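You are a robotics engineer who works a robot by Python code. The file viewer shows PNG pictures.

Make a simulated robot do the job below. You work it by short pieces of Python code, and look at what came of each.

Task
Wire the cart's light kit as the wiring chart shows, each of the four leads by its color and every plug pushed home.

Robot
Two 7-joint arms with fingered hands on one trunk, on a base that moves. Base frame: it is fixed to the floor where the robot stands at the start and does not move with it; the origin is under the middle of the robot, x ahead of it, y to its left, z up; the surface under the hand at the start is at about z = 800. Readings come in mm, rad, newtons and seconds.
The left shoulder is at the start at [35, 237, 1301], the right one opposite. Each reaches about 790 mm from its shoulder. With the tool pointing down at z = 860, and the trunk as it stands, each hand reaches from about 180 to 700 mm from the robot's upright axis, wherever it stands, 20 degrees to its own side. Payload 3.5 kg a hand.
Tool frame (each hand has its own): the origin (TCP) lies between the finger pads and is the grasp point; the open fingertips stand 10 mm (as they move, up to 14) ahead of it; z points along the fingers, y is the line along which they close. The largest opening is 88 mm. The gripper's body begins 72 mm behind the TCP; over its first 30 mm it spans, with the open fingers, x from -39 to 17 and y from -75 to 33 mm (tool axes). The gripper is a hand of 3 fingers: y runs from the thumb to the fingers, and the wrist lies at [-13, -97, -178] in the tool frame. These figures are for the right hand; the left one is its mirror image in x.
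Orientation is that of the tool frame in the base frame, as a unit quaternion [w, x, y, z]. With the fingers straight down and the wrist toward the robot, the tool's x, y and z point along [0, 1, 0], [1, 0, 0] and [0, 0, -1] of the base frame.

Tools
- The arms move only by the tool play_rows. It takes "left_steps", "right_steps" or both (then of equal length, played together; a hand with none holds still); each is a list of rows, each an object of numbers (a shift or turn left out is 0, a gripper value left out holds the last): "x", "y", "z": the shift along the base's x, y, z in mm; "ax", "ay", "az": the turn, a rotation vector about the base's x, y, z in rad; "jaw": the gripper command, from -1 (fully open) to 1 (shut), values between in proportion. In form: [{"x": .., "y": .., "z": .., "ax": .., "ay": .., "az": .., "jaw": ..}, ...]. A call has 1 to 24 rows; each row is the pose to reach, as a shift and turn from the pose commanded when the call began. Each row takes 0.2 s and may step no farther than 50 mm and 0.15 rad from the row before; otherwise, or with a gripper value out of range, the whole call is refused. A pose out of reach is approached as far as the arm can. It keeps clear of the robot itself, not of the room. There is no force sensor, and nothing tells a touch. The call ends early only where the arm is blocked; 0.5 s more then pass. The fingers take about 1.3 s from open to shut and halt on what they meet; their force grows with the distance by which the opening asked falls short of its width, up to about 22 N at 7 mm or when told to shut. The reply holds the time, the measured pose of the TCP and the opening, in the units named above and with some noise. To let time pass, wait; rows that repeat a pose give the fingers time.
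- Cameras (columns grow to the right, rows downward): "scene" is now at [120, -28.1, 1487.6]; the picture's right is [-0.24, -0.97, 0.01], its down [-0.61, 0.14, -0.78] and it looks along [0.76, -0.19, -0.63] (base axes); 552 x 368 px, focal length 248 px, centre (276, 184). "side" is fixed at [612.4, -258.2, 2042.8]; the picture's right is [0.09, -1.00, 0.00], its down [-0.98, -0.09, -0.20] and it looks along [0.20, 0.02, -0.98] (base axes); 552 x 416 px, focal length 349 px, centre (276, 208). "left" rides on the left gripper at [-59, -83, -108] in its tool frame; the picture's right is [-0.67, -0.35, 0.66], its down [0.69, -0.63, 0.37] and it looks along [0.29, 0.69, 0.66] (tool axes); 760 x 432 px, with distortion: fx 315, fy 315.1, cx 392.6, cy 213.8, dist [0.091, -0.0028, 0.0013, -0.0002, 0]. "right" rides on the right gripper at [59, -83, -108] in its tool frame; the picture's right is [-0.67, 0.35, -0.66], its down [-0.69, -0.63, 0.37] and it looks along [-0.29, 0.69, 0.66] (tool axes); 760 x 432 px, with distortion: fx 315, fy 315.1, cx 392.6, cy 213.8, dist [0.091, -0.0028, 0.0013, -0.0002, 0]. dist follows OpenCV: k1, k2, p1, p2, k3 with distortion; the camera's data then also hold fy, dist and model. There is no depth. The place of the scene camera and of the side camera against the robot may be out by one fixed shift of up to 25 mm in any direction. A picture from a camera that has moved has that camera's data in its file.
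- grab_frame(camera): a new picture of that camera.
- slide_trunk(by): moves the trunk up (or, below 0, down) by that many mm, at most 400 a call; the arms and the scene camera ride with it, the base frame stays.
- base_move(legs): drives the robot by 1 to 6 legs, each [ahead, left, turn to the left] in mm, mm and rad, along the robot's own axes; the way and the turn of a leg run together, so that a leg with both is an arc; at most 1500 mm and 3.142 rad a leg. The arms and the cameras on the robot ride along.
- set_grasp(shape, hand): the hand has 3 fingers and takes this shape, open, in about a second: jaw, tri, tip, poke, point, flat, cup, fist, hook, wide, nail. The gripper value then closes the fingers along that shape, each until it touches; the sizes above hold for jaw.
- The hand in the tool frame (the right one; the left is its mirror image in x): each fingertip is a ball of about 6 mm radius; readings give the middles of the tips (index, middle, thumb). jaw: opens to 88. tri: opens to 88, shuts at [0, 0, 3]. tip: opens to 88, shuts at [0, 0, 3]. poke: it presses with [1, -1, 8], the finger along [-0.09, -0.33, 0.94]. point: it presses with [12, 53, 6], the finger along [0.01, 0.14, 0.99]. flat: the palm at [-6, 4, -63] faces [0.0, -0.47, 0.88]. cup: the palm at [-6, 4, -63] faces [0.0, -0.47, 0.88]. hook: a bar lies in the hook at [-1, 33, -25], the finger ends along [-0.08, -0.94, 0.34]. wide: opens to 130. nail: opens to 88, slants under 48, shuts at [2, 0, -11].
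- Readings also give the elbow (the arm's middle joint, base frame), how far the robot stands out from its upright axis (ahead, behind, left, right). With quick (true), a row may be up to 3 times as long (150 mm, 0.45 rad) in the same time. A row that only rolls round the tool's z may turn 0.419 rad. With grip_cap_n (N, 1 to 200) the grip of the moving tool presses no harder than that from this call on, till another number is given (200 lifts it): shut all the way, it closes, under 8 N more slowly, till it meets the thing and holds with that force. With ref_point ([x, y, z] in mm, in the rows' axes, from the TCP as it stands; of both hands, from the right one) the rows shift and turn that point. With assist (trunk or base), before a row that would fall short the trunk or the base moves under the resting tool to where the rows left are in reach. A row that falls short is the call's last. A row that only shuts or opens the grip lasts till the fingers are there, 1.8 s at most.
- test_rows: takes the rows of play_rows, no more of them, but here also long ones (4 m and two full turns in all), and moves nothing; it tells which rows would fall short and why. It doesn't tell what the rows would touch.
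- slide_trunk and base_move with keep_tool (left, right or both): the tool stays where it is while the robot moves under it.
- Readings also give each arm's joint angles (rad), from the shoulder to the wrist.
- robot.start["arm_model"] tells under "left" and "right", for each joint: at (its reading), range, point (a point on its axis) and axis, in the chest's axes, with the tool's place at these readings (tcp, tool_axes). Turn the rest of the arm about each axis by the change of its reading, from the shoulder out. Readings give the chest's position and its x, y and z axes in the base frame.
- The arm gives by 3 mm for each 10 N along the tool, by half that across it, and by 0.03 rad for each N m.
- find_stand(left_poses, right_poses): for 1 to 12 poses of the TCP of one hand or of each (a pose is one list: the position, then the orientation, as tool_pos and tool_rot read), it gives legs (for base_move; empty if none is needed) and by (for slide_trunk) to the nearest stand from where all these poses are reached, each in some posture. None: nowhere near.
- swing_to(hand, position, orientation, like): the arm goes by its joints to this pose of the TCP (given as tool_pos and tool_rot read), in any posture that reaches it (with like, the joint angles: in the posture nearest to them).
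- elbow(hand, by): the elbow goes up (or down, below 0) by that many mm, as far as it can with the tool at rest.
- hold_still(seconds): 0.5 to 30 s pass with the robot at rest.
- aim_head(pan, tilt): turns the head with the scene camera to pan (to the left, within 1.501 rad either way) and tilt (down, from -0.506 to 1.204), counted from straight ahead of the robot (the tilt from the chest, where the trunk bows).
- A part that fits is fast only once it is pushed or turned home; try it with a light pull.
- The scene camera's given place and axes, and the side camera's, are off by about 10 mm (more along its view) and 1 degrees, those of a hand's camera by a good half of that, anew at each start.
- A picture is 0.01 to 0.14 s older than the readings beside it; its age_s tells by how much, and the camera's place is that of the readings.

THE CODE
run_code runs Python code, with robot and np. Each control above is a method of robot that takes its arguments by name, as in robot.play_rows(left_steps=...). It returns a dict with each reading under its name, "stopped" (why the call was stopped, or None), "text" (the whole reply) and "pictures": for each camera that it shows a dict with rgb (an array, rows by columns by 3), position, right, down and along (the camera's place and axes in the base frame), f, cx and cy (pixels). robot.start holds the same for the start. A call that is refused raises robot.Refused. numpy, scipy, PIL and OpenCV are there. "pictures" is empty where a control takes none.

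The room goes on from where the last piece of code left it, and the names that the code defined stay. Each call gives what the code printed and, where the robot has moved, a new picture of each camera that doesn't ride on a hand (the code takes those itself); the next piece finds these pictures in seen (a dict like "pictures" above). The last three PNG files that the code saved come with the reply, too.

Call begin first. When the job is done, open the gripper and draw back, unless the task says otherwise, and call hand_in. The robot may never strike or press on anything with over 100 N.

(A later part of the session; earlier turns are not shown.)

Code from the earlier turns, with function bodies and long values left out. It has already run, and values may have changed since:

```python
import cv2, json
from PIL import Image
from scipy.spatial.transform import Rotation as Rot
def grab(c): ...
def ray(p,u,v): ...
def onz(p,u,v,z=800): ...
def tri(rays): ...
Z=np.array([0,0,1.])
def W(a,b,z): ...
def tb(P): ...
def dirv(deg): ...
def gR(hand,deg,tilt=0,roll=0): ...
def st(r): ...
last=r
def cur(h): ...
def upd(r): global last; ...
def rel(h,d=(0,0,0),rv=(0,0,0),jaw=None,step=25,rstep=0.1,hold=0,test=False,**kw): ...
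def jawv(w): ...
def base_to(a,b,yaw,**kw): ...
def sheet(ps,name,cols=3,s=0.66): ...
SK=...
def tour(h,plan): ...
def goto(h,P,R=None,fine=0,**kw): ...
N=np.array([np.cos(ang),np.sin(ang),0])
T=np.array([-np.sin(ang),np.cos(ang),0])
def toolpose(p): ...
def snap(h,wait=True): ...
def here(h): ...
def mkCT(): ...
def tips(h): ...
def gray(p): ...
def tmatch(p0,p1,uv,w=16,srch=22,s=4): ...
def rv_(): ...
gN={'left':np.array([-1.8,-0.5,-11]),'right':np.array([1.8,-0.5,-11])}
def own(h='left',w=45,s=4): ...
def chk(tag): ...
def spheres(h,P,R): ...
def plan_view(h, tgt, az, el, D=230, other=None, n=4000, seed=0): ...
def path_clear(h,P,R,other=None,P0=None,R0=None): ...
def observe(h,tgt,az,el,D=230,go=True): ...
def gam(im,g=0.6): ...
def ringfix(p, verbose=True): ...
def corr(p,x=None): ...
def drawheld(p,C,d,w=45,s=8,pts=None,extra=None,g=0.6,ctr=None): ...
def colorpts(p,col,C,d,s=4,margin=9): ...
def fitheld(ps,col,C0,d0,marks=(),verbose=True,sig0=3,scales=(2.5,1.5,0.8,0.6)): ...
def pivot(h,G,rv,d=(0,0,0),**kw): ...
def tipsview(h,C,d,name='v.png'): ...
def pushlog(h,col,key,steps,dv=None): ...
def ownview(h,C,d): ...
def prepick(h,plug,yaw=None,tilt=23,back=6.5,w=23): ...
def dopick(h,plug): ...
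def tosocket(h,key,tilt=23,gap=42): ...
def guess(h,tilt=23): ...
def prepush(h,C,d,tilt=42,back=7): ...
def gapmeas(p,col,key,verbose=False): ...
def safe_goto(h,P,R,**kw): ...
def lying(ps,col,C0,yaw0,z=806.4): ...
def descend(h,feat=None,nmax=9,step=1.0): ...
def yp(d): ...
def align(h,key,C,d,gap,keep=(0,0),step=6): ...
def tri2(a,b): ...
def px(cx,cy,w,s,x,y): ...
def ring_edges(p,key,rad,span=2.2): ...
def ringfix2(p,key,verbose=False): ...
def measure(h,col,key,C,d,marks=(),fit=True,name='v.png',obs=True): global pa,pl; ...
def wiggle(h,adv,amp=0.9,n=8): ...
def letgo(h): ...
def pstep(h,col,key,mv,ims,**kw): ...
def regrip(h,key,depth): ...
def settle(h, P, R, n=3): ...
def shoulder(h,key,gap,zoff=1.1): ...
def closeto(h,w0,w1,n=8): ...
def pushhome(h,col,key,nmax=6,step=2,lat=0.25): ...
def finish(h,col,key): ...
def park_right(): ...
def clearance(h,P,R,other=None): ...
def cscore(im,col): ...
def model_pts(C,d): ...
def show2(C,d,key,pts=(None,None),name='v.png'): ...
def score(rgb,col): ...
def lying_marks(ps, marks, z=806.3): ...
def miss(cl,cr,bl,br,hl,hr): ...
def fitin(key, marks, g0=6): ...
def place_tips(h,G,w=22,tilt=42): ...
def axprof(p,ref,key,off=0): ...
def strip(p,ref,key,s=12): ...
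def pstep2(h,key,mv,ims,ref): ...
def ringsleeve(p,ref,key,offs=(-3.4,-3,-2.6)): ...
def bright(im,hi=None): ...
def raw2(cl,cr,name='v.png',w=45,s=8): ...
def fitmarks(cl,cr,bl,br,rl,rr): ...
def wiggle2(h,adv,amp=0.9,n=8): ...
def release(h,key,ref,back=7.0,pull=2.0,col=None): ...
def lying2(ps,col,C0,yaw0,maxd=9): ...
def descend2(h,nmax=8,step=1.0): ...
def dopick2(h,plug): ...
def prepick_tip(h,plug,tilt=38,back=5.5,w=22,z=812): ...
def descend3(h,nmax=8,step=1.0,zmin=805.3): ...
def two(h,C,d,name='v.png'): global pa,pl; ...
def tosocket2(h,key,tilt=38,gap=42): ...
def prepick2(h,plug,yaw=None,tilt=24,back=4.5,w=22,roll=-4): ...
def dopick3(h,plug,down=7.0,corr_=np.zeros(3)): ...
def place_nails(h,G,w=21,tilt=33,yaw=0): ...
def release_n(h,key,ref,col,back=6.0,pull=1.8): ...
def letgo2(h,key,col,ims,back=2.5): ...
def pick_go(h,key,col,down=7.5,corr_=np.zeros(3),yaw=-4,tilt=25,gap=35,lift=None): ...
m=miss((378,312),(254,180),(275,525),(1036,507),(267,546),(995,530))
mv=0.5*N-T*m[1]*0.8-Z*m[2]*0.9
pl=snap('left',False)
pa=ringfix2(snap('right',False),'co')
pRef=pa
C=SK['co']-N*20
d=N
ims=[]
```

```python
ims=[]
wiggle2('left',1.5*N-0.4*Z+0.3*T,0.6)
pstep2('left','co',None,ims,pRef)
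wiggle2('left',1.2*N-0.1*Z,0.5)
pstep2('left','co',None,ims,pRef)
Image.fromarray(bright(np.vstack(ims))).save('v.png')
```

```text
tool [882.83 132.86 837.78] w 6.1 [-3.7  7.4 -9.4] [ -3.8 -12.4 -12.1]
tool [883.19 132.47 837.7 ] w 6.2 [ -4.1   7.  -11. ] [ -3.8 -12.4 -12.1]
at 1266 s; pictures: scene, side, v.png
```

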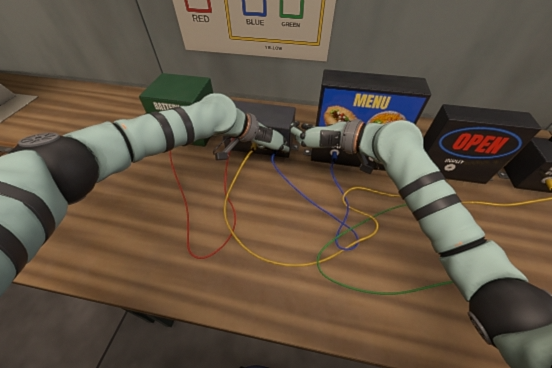

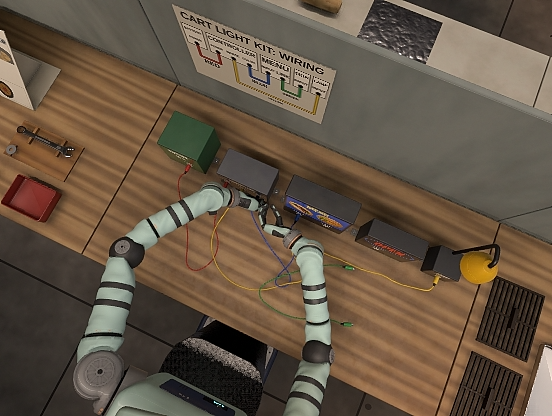

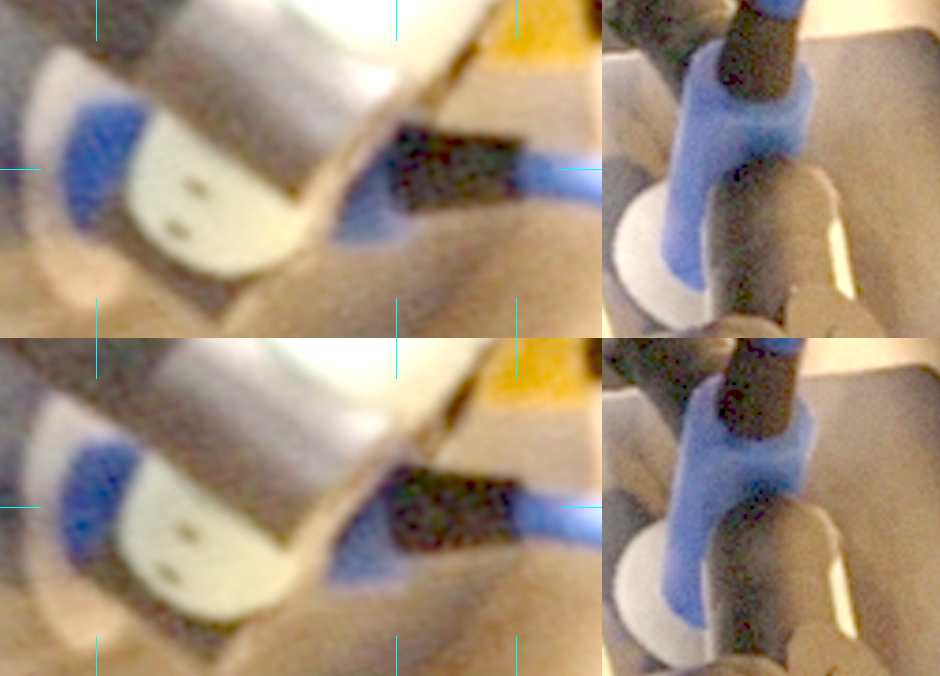

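```python
ims=[]
coHome=letgo2('left','co','blue',ims,back=2.8)
```

```text
ring left 27 [-0.3  -0.79 -0.17] 0.04
ring right 58 [ 1.98 -1.05  0.  ] 0.09
held [876.8  135.28 845.5 ] yaw,pitch [0.03 0.35] tip [899.1  135.29 845.64] sd [0.24 0.14 0.09 0.98 0.8 ]
tip-socket [8.94 0.06 0.47] w 26.9 tool [847.85 131.55 871.34]
[0.8 1.  1.1 1.2 1.2]
gap 1.1000000000000005
tool [848.57 132.04 870.98] w 26.9 [ -2.3  19.2 -10.7] [ -2.  -20.1 -11.1]
at 1271 s; pictures: scene, side, v0.png, v.png
```

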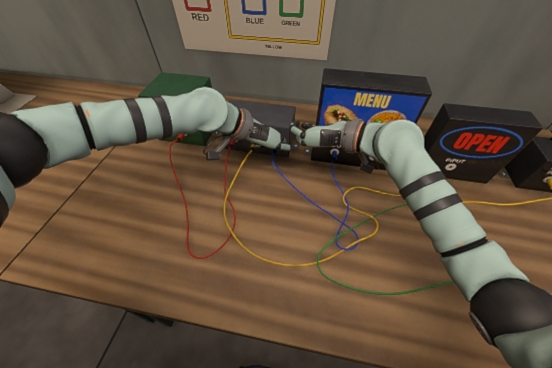

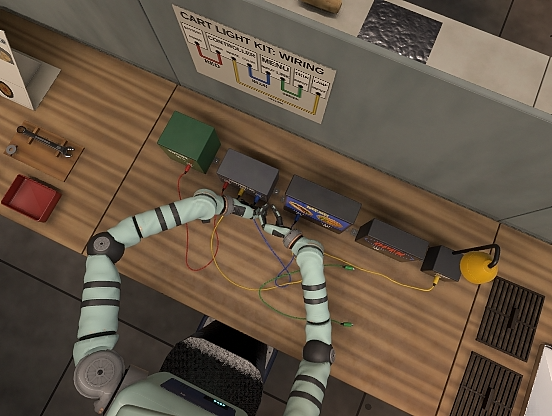

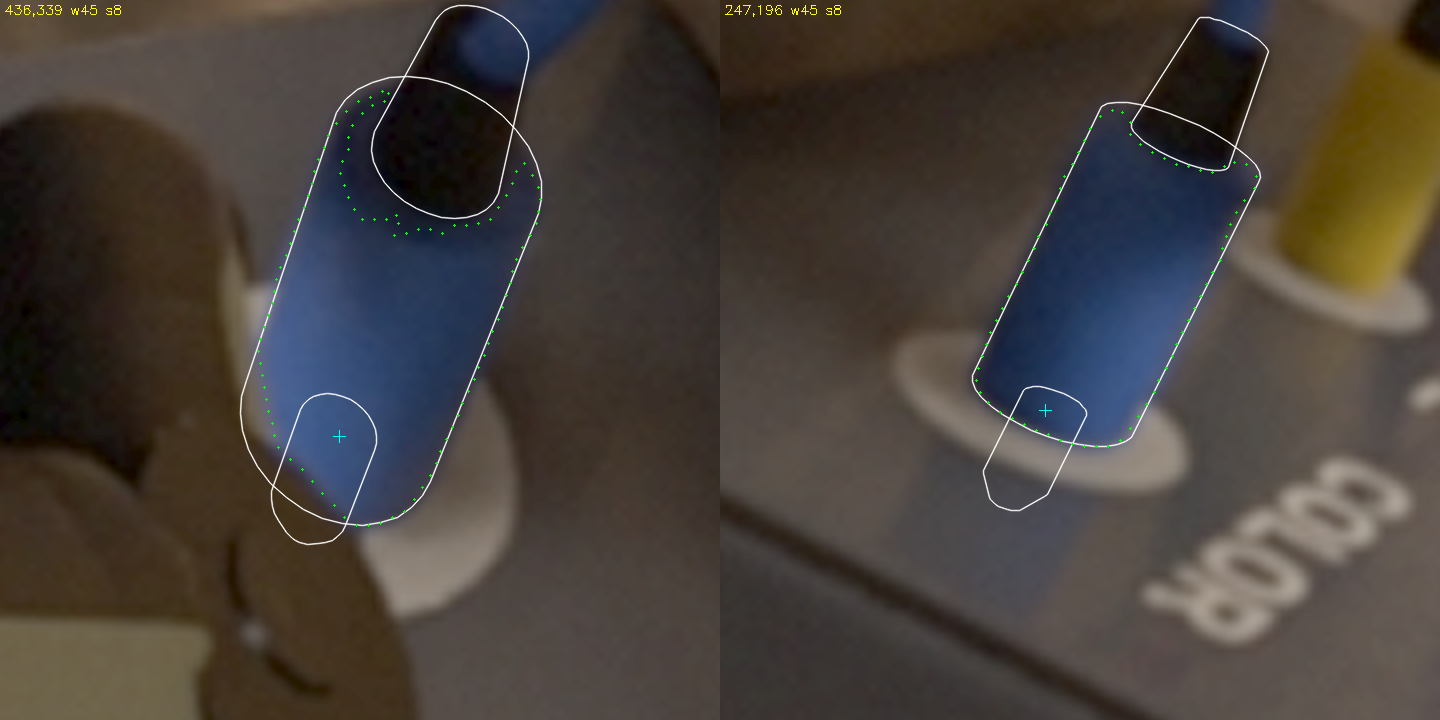

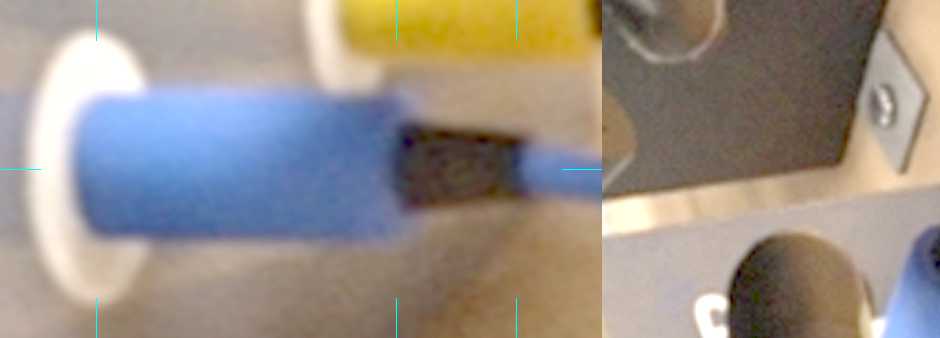

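```python
rel('left',-70*N+60*Z)
print(park_right())
print(safe_goto('left',W(700,200,970),gR('left',15,15)))
base_to(205,-110,0)
st(last)
p=grab('side');print(tb(onz(p,349,267,806)),tb(onz(p,347,325,806)))
Image.fromarray(cv2.resize(gam(np.asarray(p['rgb'])[180:350,190:460],0.8),None,fx=5,fy=5,interpolation=cv2.INTER_CUBIC)).save('v.png')
Vq=tour('right',[((750,-260,890),-65,20,0),((765,-310,885),-45,20,0)])
sheet(Vq,'v0.png',2,0.9)
```

```text
True
True
left tb [690.06  74.7  969.4 ] w 26.9 q [1.691, 1.433, -1.625, 2.066, 1.916, -0.67, -0.305] elb [ 445.99  368.66 1230.8 ]
right tb [ 644.   -299.62  981.  ] w 2.9 q [0.826, 1.141, -0.417, 2.065, 2.068, -1.553, 0.162] elb [ 433.77 -589.65 1064.6 ]
base [ 202.66 -108.97] -0.337 chest [ 221.61 -111.68 1144.1 ] pitch -7.926346465420047 [[0.9337, -0.3266, -0.1469], [0.3305, 0.9438, 0.0022], [0.1379, -0.0506, 0.9892]] [-221.0, 233.0] [505.0, 261.0, 550.0, 560.0] stopped None t 1280.9
[ 810.07 -255.9   806.  ] [ 627.22 -321.91  806.  ]
at 1286 s; pictures: scene, side, v.png, v0.png
```

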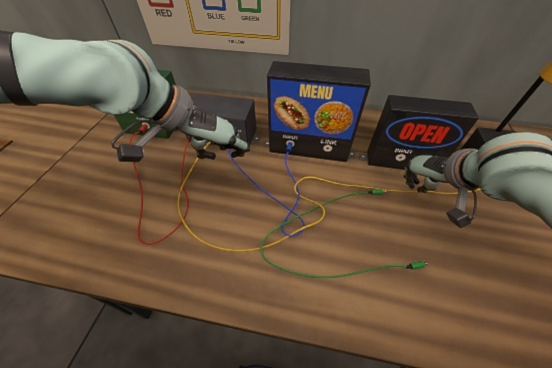

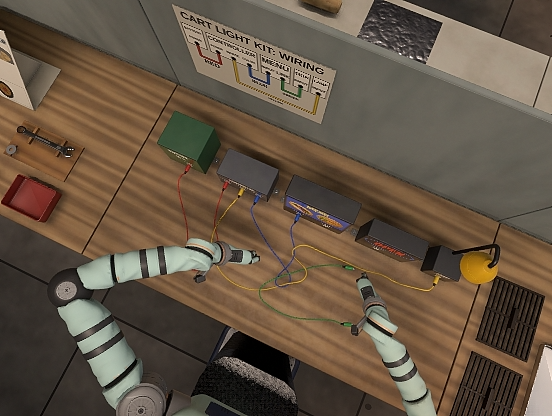

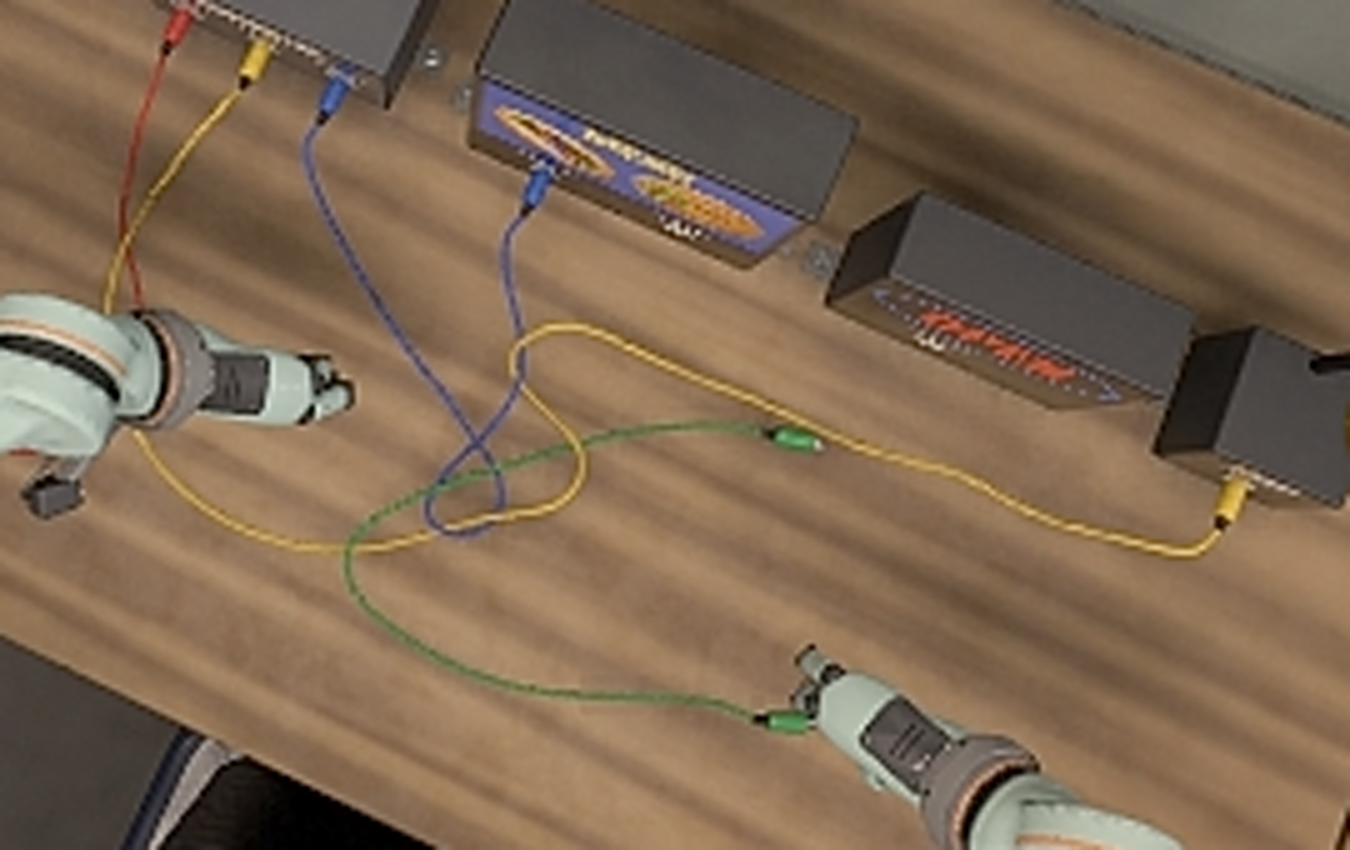

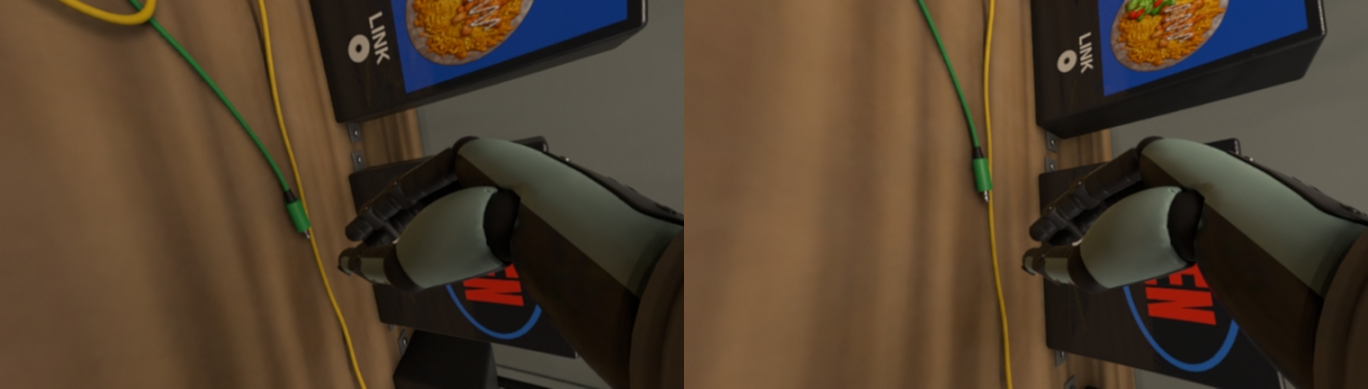

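```python
c1=tri([ray(corr(Vq[0]),298/0.9,216/0.9),ray(corr(Vq[1]),(982-684)/0.9,175/0.9)]);print(tb(c1[0]),c1[1])
G1,i1=lying2(Vq,'green',c1[0],-80,maxd=12)
Image.fromarray(np.hstack([drawheld(p,G1[0],G1[1],50,7) for p in Vq])).save('v.png')
for p,pts in ((Vq[0],[(288,150),(300,190),(313,238)]),(Vq[1],[(303,120),(304,150),(307,205)])):
    print([tb(onz(corr(p),u/0.9,v/0.9,802)) for u,v in pts])
```

```text
[ 796.23 -252.83  807.66] [np.float64(0.5092909788184545), np.float64(0.5092909788185003)]
green 2 [ 797.29 -252.25  806.4 ] yaw,pitch [-78.23   0.  ] r,L 6.2 25 med 0.55
[array([ 809.01, -198.93,  802.  ]), array([ 811.18, -233.95,  802.  ]), array([ 812.57, -278.32,  802.  ])]
[array([ 810.91, -200.12,  802.  ]), array([ 811.1 , -227.44,  802.  ]), array([ 813.2 , -275.78,  802.  ])]
at 1286 s; pictures: v.png
```

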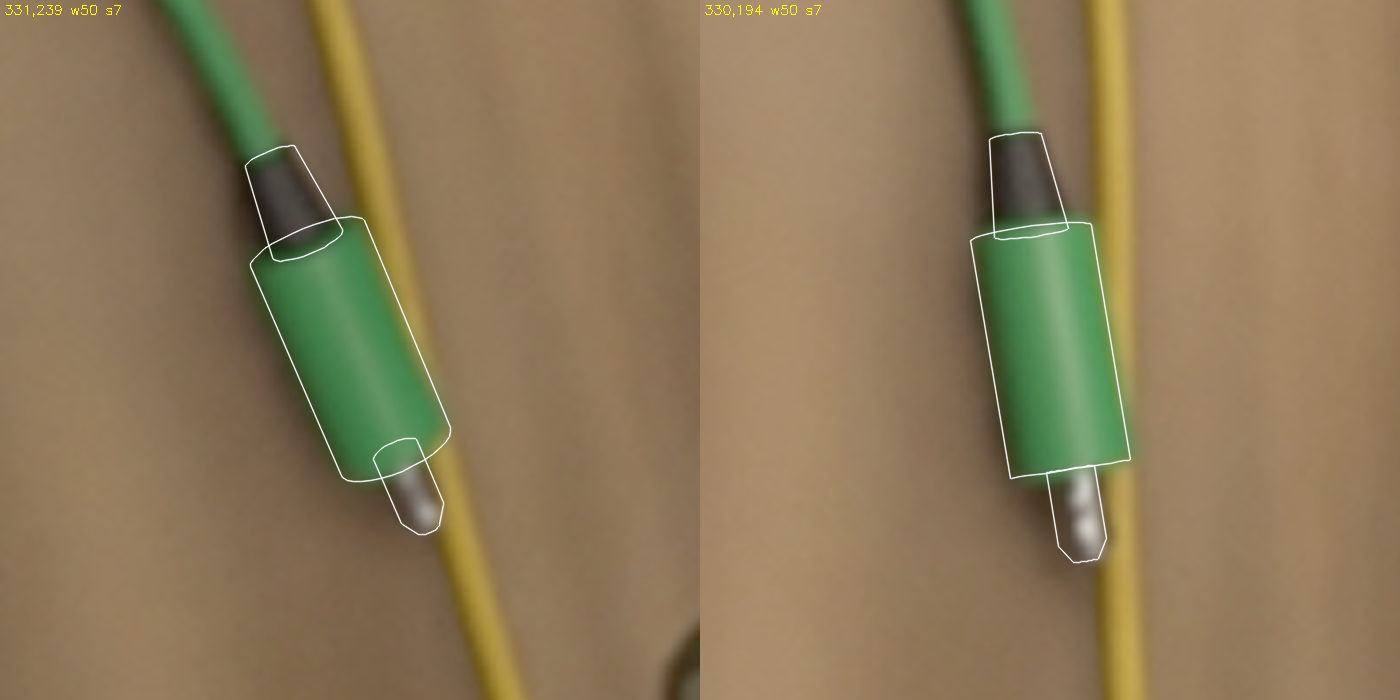

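```python
def prepick2(h,plug,yaw=None,tilt=24,back=4.5,w=22,roll=-4,z=812.5):
    yaw=plug[2] if yaw is None else yaw
    if last[h+'_shape']!='nail': upd(robot.set_grasp(shape='nail',hand=h))
    rel(h,jaw=jawv(w),grip_cap_n=200)
    Rg=gR(h,yaw,tilt,roll if h=='left' else -roll);G=plug[0]-plug[1]*back;G[2]=z;P=G-Rg@gN[h]
    o_='left' if h=='right' else 'right'
    print('clear',clearance(h,P+Z*30,Rg,spheres(o_,*cur(o_))))
    t=goto(h,P+Z*30,Rg,test=True)
    if not t.startswith('every'): print(t);return False
    goto(h,P+Z*30,Rg)
    p0,R0=here(h);rel(h,P+Z*9-p0,Rot.from_matrix(Rg@R0.T).as_rotvec(),hold=2,step=10);es=[]
    for k in (3,2,1):
        es.append(here(h)[0]-(P+Z*3*k))
        rel(h,-Z*3-(np.mean(es,0) if k==1 else 0),hold=2)
    print('errors',[tb(e) for e in es],[tb(t-G) for t in tips(h)[[0,2]]])
    two(h,plug[0],plug[1]);return True
if prepick2('right',G1,back=2,w=20,z=815):
    import shutil;shutil.copy('v.png','v0.png')
    side=np.cross(G1[1],Z);print(tb(side))   # toward the thumb (the robot)
    rel('right',side*22,step=3,hold=1)
    rel('right',-side*5,step=3,hold=2)
    pl=snap('right');Cn=G1[0]+side*17
    Image.fromarray(drawheld(pl,Cn,G1[1],70,5,extra=tips('right')[[0,2]],g=0.7)).save('v.png')
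```

```text
clear 8.918059383680998
errors [array([-1.24, -0.55, -0.19]), array([-0.6 , -0.26, -1.16]), array([-0.32, -0.16, -0.5 ])] [array([16.93,  4.03,  0.61]), array([-16.  ,  -2.15,  -0.52])]
[-0.98 -0.2   0.  ]
at 1299 s; pictures: scene, side, v0.png, v.png
```

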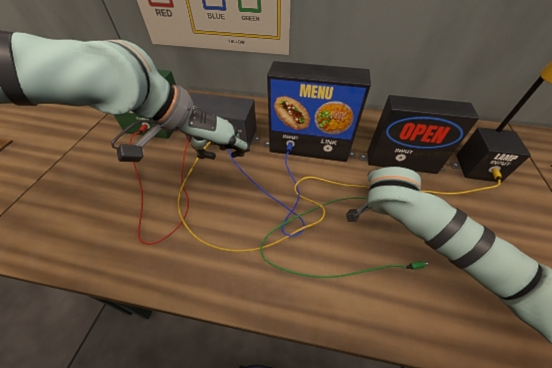

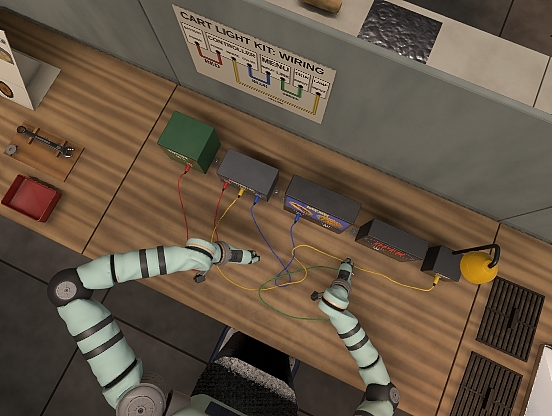

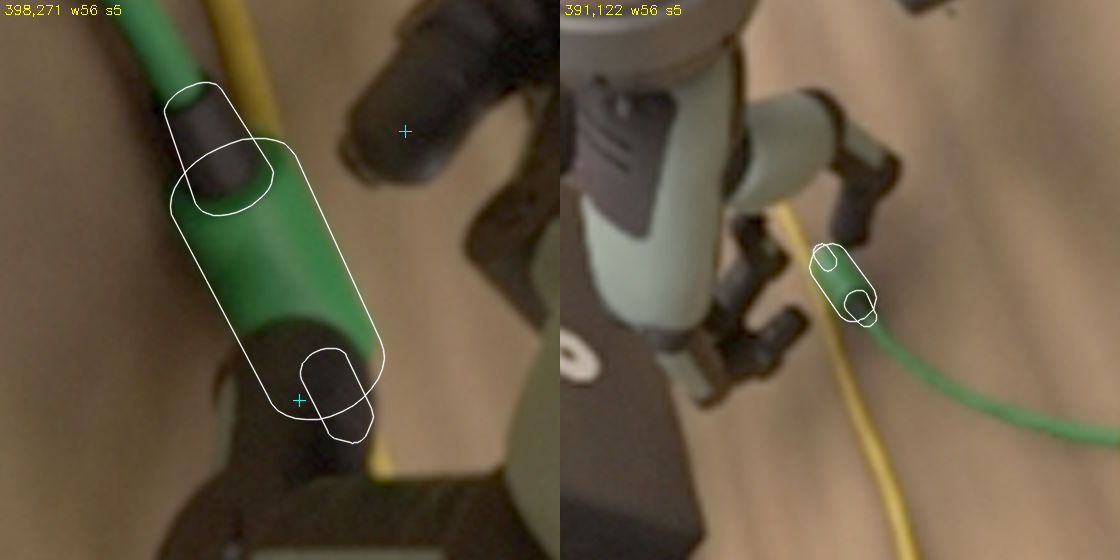

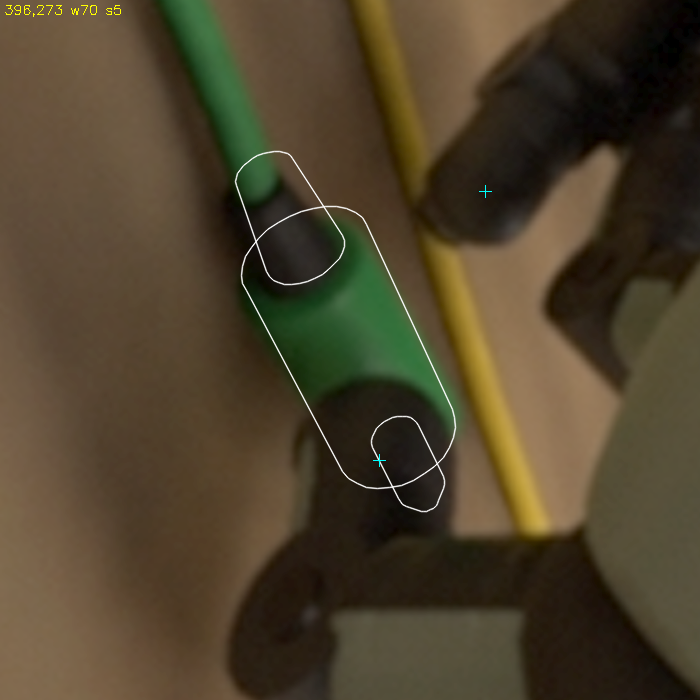

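```python
pa=snap('left',False)
C,d,pts=fitheld([pl,pa],'green',Cn+side*1.5,G1[1])
G1=(np.array([C[0],C[1],806.3]),dirv(yp(d)[0]),yp(d)[0])
print([tb(onz(corr(pl),*px(396,273,70,5,x,y),802)) for x,y in [(412,150),(460,320),(520,490)]])
P,R=here('right');G=P+R@gN['right'];print(tb(G),tb(G1[0]-G1[1]*4.5-G))
Image.fromarray(np.hstack([drawheld(pl,C,d,56,5,pts=pts[0]),drawheld(pa,C,d,28,10,pts=pts[1])])).save('v.png')
```

```text
held [ 779.26 -255.63  807.37] yaw,pitch [-72.7    0.27] tip [ 785.89 -276.92  807.48] sd [0.67 1.06 0.58 3.18 2.54]
[array([ 813.51, -252.57,  802.  ]), array([ 812.73, -274.95,  802.  ]), array([ 814.98, -301.62,  802.  ])]
[ 781.38 -252.78  815.53] [-3.46  1.45 -9.23]
at 1299 s; pictures: v.png
```

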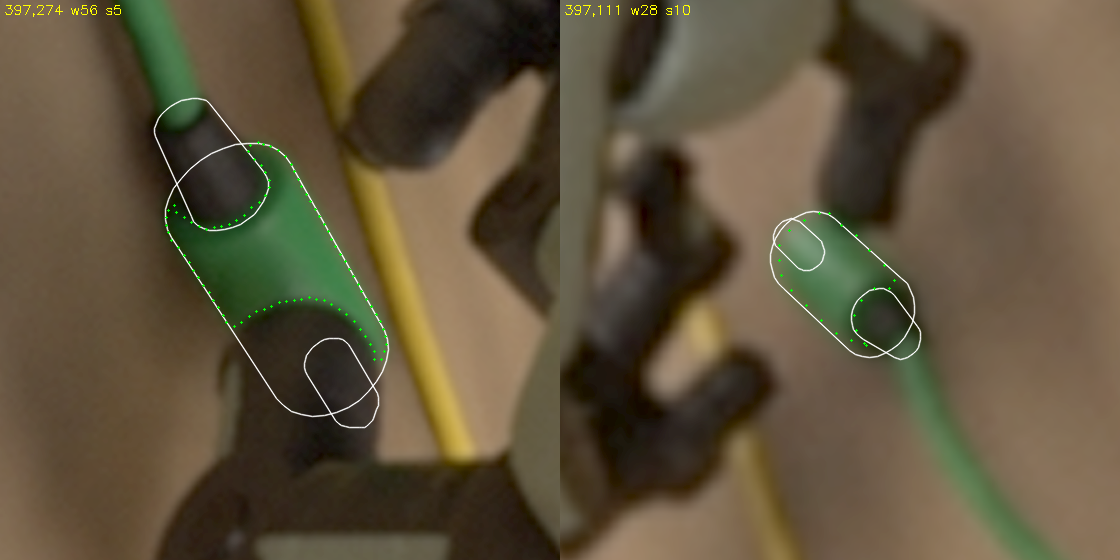

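```python
h='right'
rel(h,-2.5*N+1.0*T-2*Z,rv=Z*np.radians(5),step=2,hold=1,jaw=jawv(22))
rel(h,-Z*8,step=1.3,hold=2);P,R=here(h);print('z',(P+R@gN[h])[2].round(1))
rel(h,jaw=1,grip_cap_n=5);rel(h,jaw=1,hold=1);print(last[h+'_grip_width'],last[h+'_fingertips'])
rel(h,Z*24,step=6,jaw=1,grip_cap_n=6);print(last[h+'_grip_width'],last[h+'_fingertips'])
Rn=gR(h,-12,24,4);G=W(851,-124,829);P1=G-Rn@gN[h]
t=goto(h,P1,Rn,test=True);print(t[:50],path_clear(h,P1+Z*12,Rn,spheres('left',*cur('left')),cur(h)[0]+Z*12,cur(h)[1]))
if last[h+'_grip_width']>5 and t.startswith('every'):
    goto(h,P1,Rn,step=12,rstep=0.09);print(last[h+'_grip_width'],last[h+'_fingertips'])
    P,R=here(h);rel(h,-Z*((P+R@gN[h])[2]-810.5),step=4,hold=1);print(last[h+'_grip_width'])
    rel(h,jaw=jawv(20),grip_cap_n=200);rel(h,jaw=jawv(20),hold=1)
    rel(h,Z*35-N*20,step=8,hold=1)
pl=snap('right');pa=snap('left',False);sheet([pl,pa],'v0.png',2,0.9)
```

```text
z 807.2
8.1 [[3.3, 8.2, -9.8], [-7.2, -3.2, -45.0], [1.8, -13.3, -11.9]]
8.2 [[2.0, 9.0, -9.8], [-7.2, -3.2, -45.0], [1.8, -13.3, -11.9]]
every row is in reach
right fingertips at the last 4.918059383680998
8.3 [[3.0, 8.3, -10.8], [-6.9, -2.5, -45.2], [1.8, -13.3, -11.9]]
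8.4
at 1314 s; pictures: scene, side, v0.png
```

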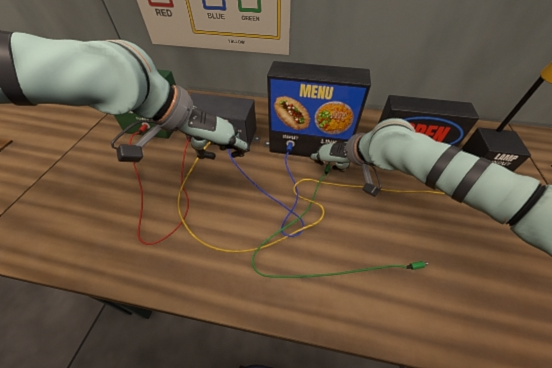

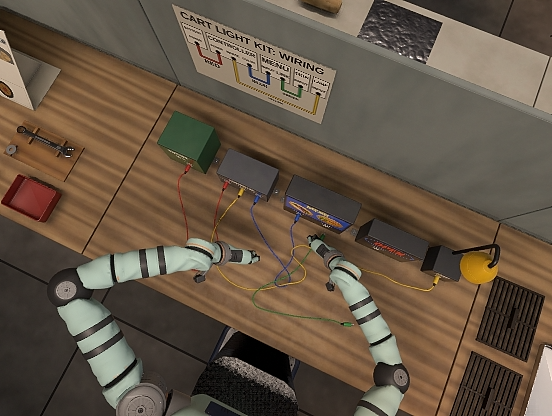

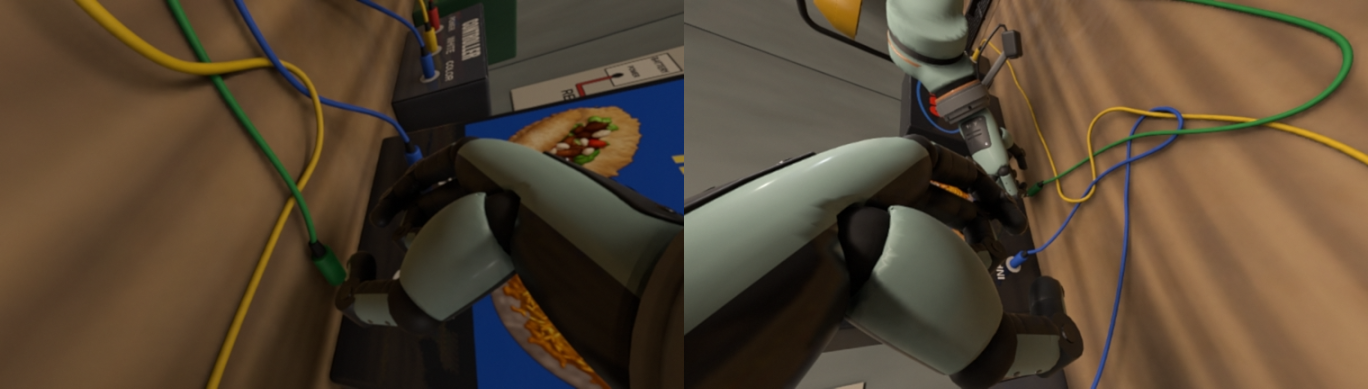

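```python
rel('right',Z*40-N*20)
print(park_right())
base_to(214,-240,0)
print(safe_goto('left',W(790,-100,900),gR('left',5,30)))
pa=observe('right',SK['li']-N*15,22,16,230)
print(safe_goto('left',W(812,-124,850),gR('left',3,32)))
st(last)
pl=snap('left');pa=snap('right',False);sheet([pl,pa],'v0.png',2,0.9)
C,d,pts=fitheld([pl,pa],'green',W(856,-124,806.4),dirv(-5),sig0=5,scales=(4,2.5,1.5,0.8,0.6))
show2(C,d,'li',pts)
```

```text
True
True
view [ 849.4  -193.83  971.75] px [166. 167.] clear 29 29 reach 516
True
left tb [ 812.62 -125.49  852.6 ] w 26.9 q [1.454, 0.956, -1.611, 1.585, 1.55, -0.356, -0.616] elb [ 545.62  159.2  1136.8 ]
right tb [ 848.78 -193.25  971.5 ] w 20.5 q [0.923, 0.335, -0.473, 1.257, 2.168, -0.82, -2.25] elb [ 514.95 -522.43  957.4 ]
base [ 218.42 -240.53] -0.339 chest [ 233.9  -239.36 1144.7 ] pitch -7.984198996357575 [[0.9343, -0.3249, -0.1469], [0.3284, 0.9445, -0.0004], [0.1389, -0.0478, 0.9892]] [-221.0, 233.0] [651.0, 256.0, 474.0, 358.0] stopped None t 1328.7
held [ 853.47 -127.03  805.84] yaw,pitch [-8.78  0.47] tip [ 875.51 -130.43  806.02] sd [0.11 0.11 0.08 0.76 0.49]
at 1329 s; pictures: scene, side, v0.png, v.png
```

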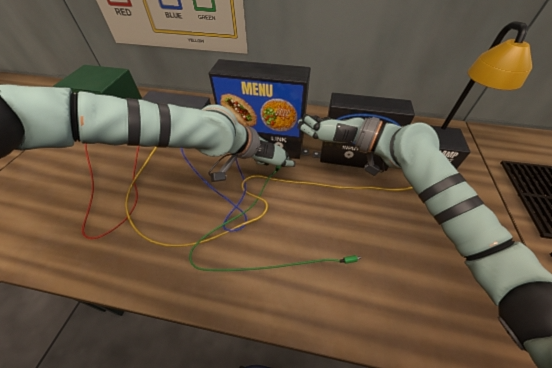

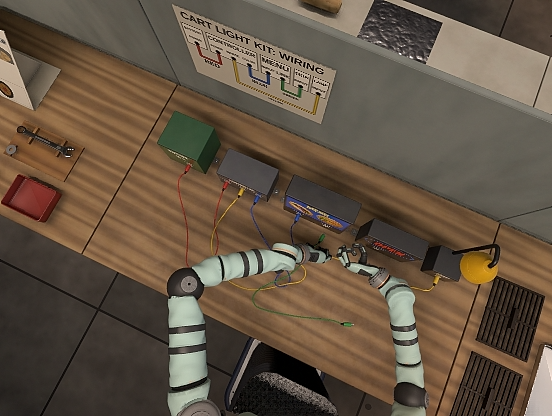

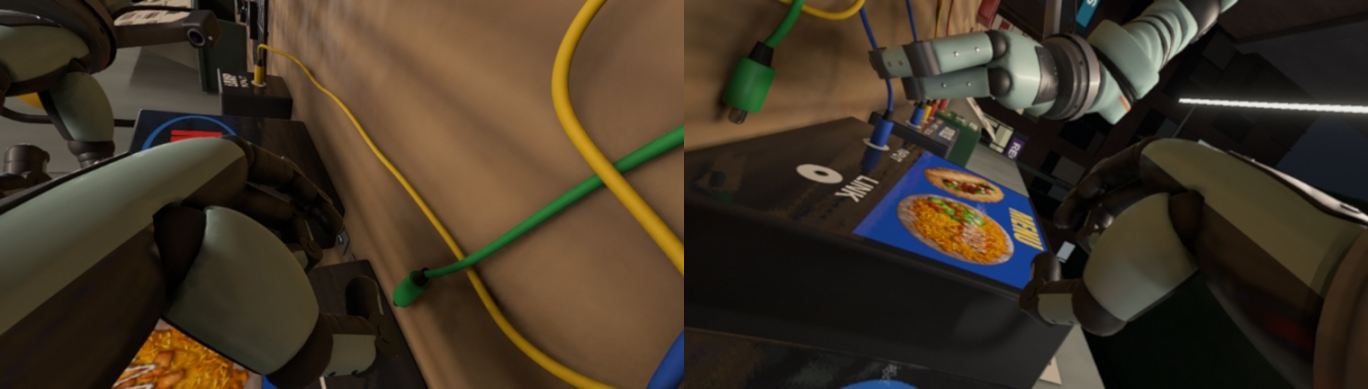

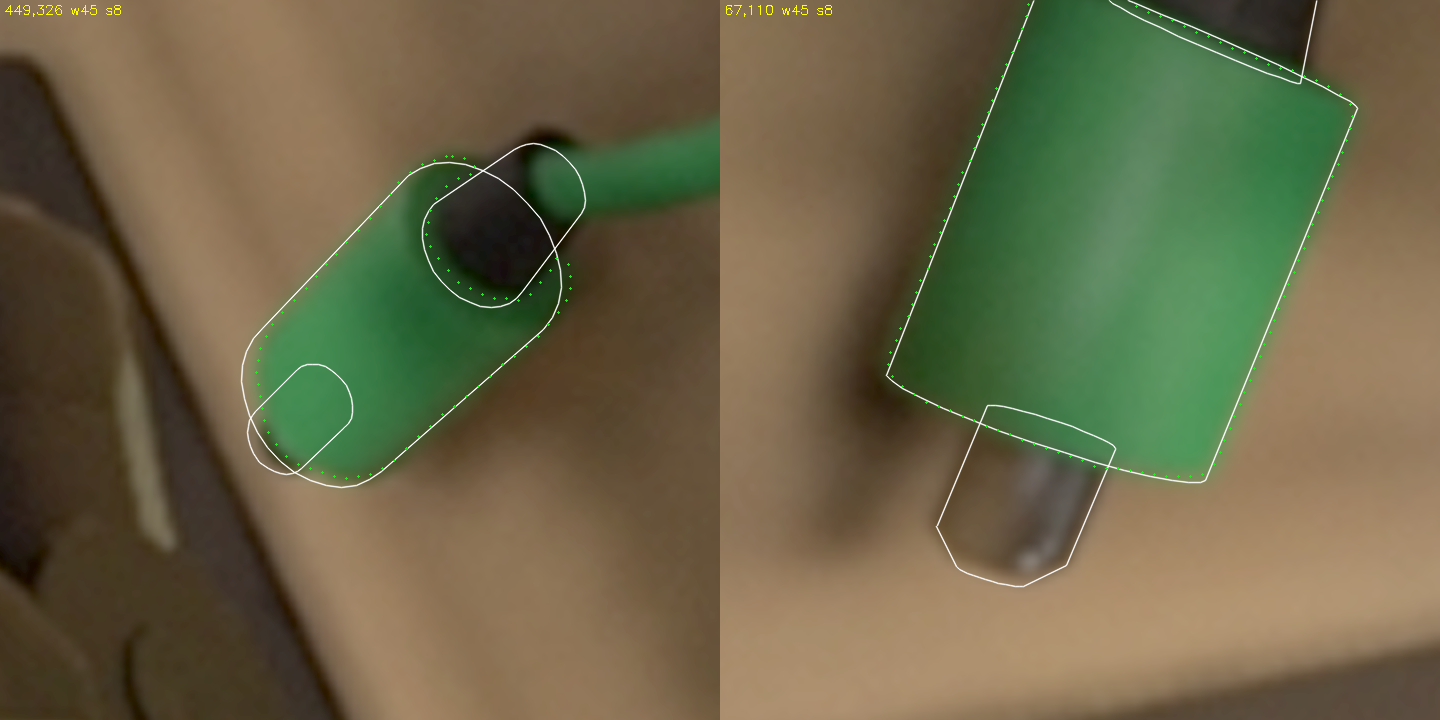

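```python
G1=(np.array([C[0],C[1],806.3]),dirv(-8.8),-8.8)
prepick2('left',G1,yaw=-6,tilt=25,back=4.5)
oth=spheres('right',*cur('right'))
for b_ in (-150,-170,-185):
    Rn=gR('left',-15,25,-4);P1=W(853,b_,816)-Rn@gN['left'];S,r_=spheres('left',P1,Rn)
    print(b_,(np.linalg.norm(S[:,None]-oth[0][None],axis=2)-r_[:,None]-oth[1][None]).min().round(),goto('left',P1,Rn,test=True)[:22])
```

```text
clear 6.540437181046741
errors [array([-1.69, -1.39, -0.48]), array([-1.46, -0.57, -0.67]), array([-2.65, -0.54, -1.74])] [array([ -1.48, -17.03,   0.62]), array([ 1.88, 16.3 , -0.5 ])]
-150 58.0 every row is in reach

-170 47.0 every row is in reach

-185 36.0 every row is in reach
at 1335 s; pictures: scene, side, v.png
```

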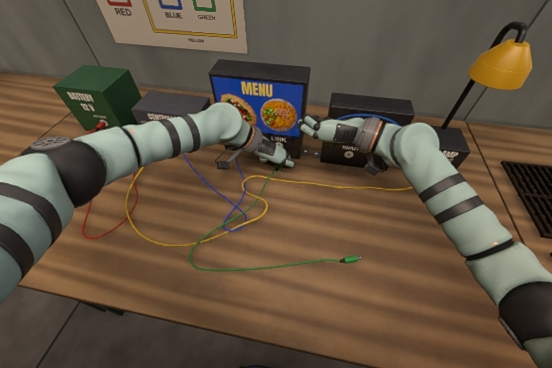

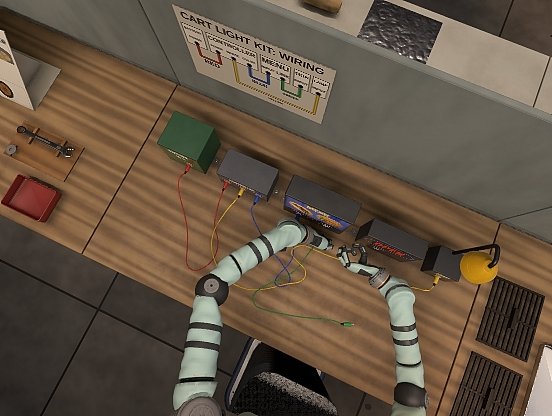

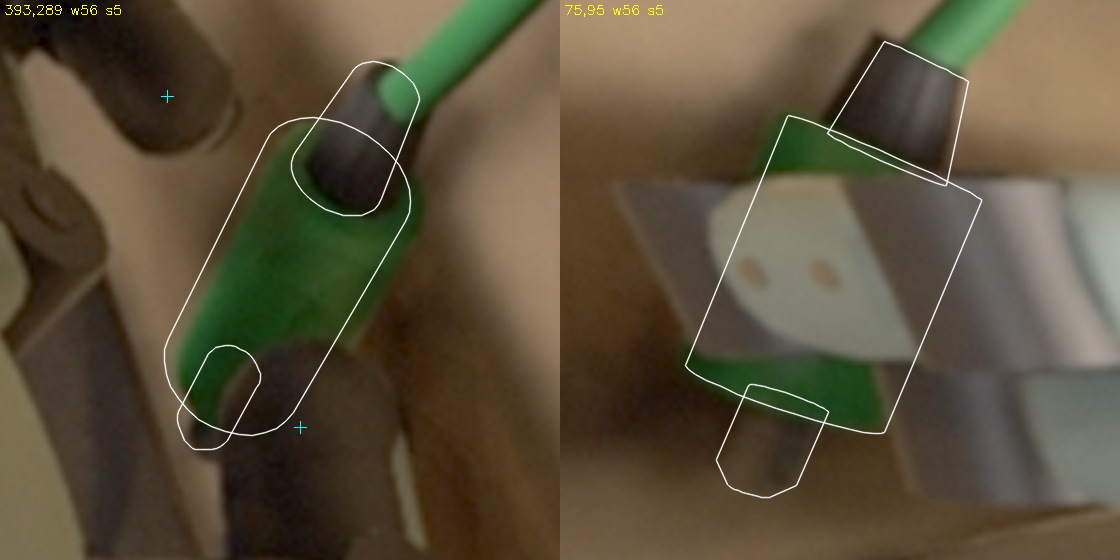

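```python
h='left'
rel(h,-Z*2,step=1.5,hold=1);rel(h,-Z*5.5,step=1.2,hold=1)
rel(h,jaw=1,grip_cap_n=5);rel(h,jaw=1,hold=1);print(last[h+'_grip_width'])
rel(h,Z*11,step=5,jaw=1,grip_cap_n=6)
rel(h,-T*62+N*8,step=10);print(last[h+'_grip_width'])
rel(h,T*66-N*5,step=10);print(last[h+'_grip_width'])
rel(h,-Z*7,step=3,hold=1)
rel(h,jaw=jawv(21),grip_cap_n=200);rel(h,jaw=jawv(21),hold=1)
rel(h,Z*4,step=2,hold=1)
pl=snap('left');pa=snap('right',False);P,R=here(h);G=P+R@gN[h]
C,d,pts=fitheld([pl,pa],'green',np.r_[G[:2],806.3]+dirv(-6)*4.5,dirv(-6))
show2(C,d,'li',pts);print('pinch',tb(G),'wanted-pinch',tb(C-d*4.5-G))
```

```text
8.9
8.5
8.5
held [ 855.41 -122.09  805.72] yaw,pitch [-1.6   0.31] tip [ 877.7  -122.71  805.84] sd [0.12 0.2  0.13 1.38 0.79]
pinch [ 851.25 -122.62  813.34] wanted-pinch [-0.33  0.66 -7.65]
at 1348 s; pictures: scene, side, v.png
```

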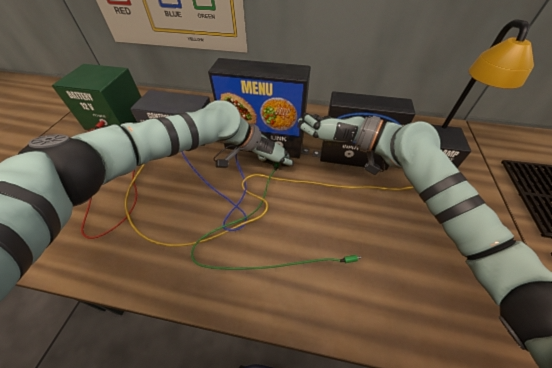

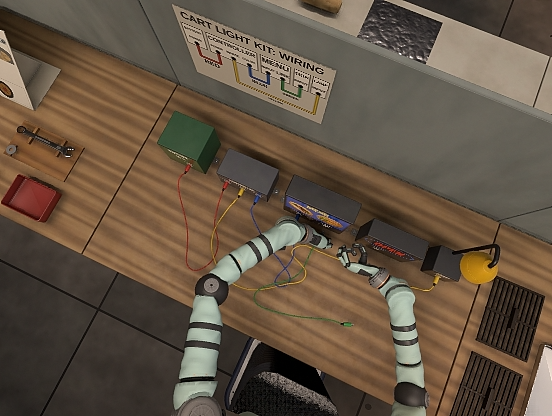

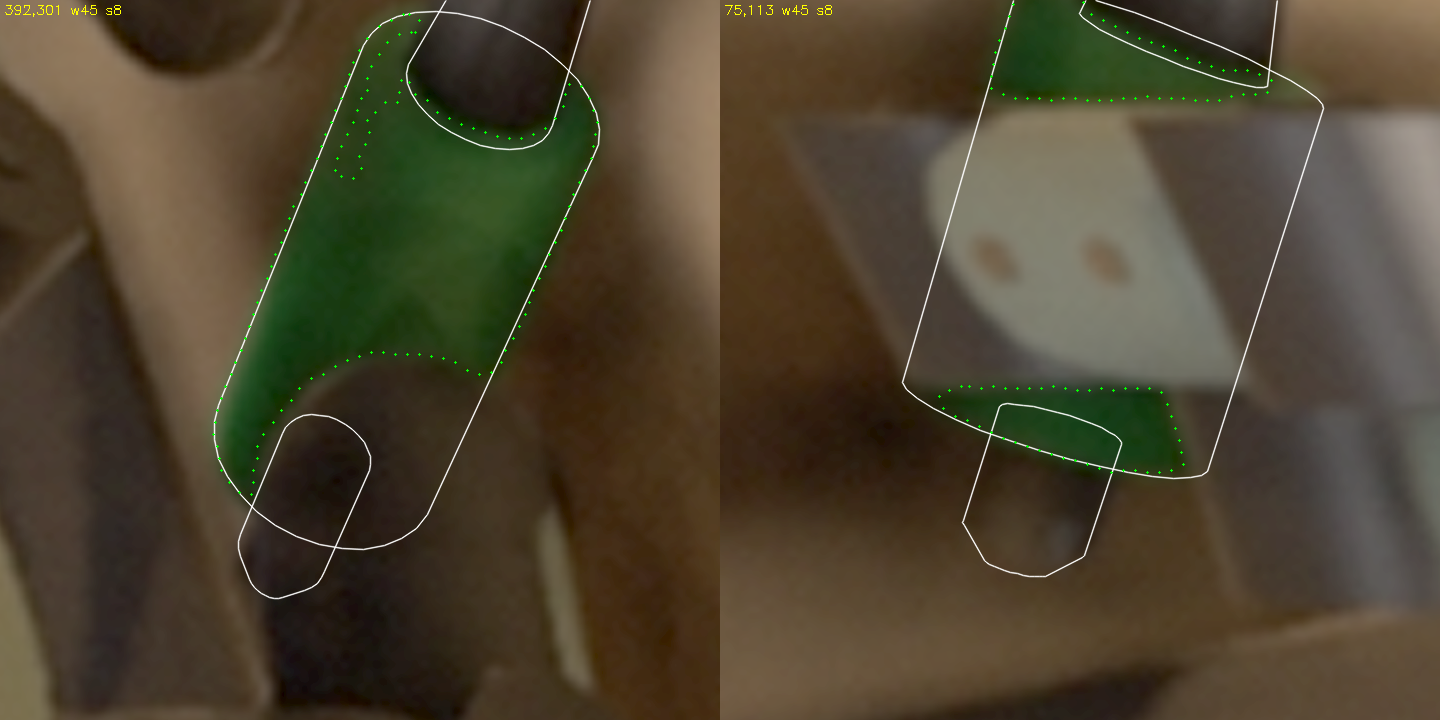

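```python
C,d=pick_go('left','li','green',8.0,-0.5*N+0.5*T,yaw=-3,lift=Z*16)
```

```text
z 806.5
9.9 [[-3.5, 8.6, -11.5], [7.5, -3.4, -44.9], [-1.6, -13.5, -12.2]]
8.6 [[-3.6, 8.9, -10.2], [7.9, -3.0, -47.0], [-1.6, -13.5, -12.2]]
ring: few edges 13
ring right 72 [ 1.44 -0.7   0.92] 0.19
held [ 855.34 -117.61  846.68] yaw,pitch [-1.12  1.33] tip [ 877.63 -118.04  847.2 ] sd [0.26 0.24 0.12 1.29 0.66]
tip-socket [-12.     1.25   1.56] w 8.6 tool [ 859.08 -120.81  838.72]
at 1354 s; pictures: scene, side, v.png
```

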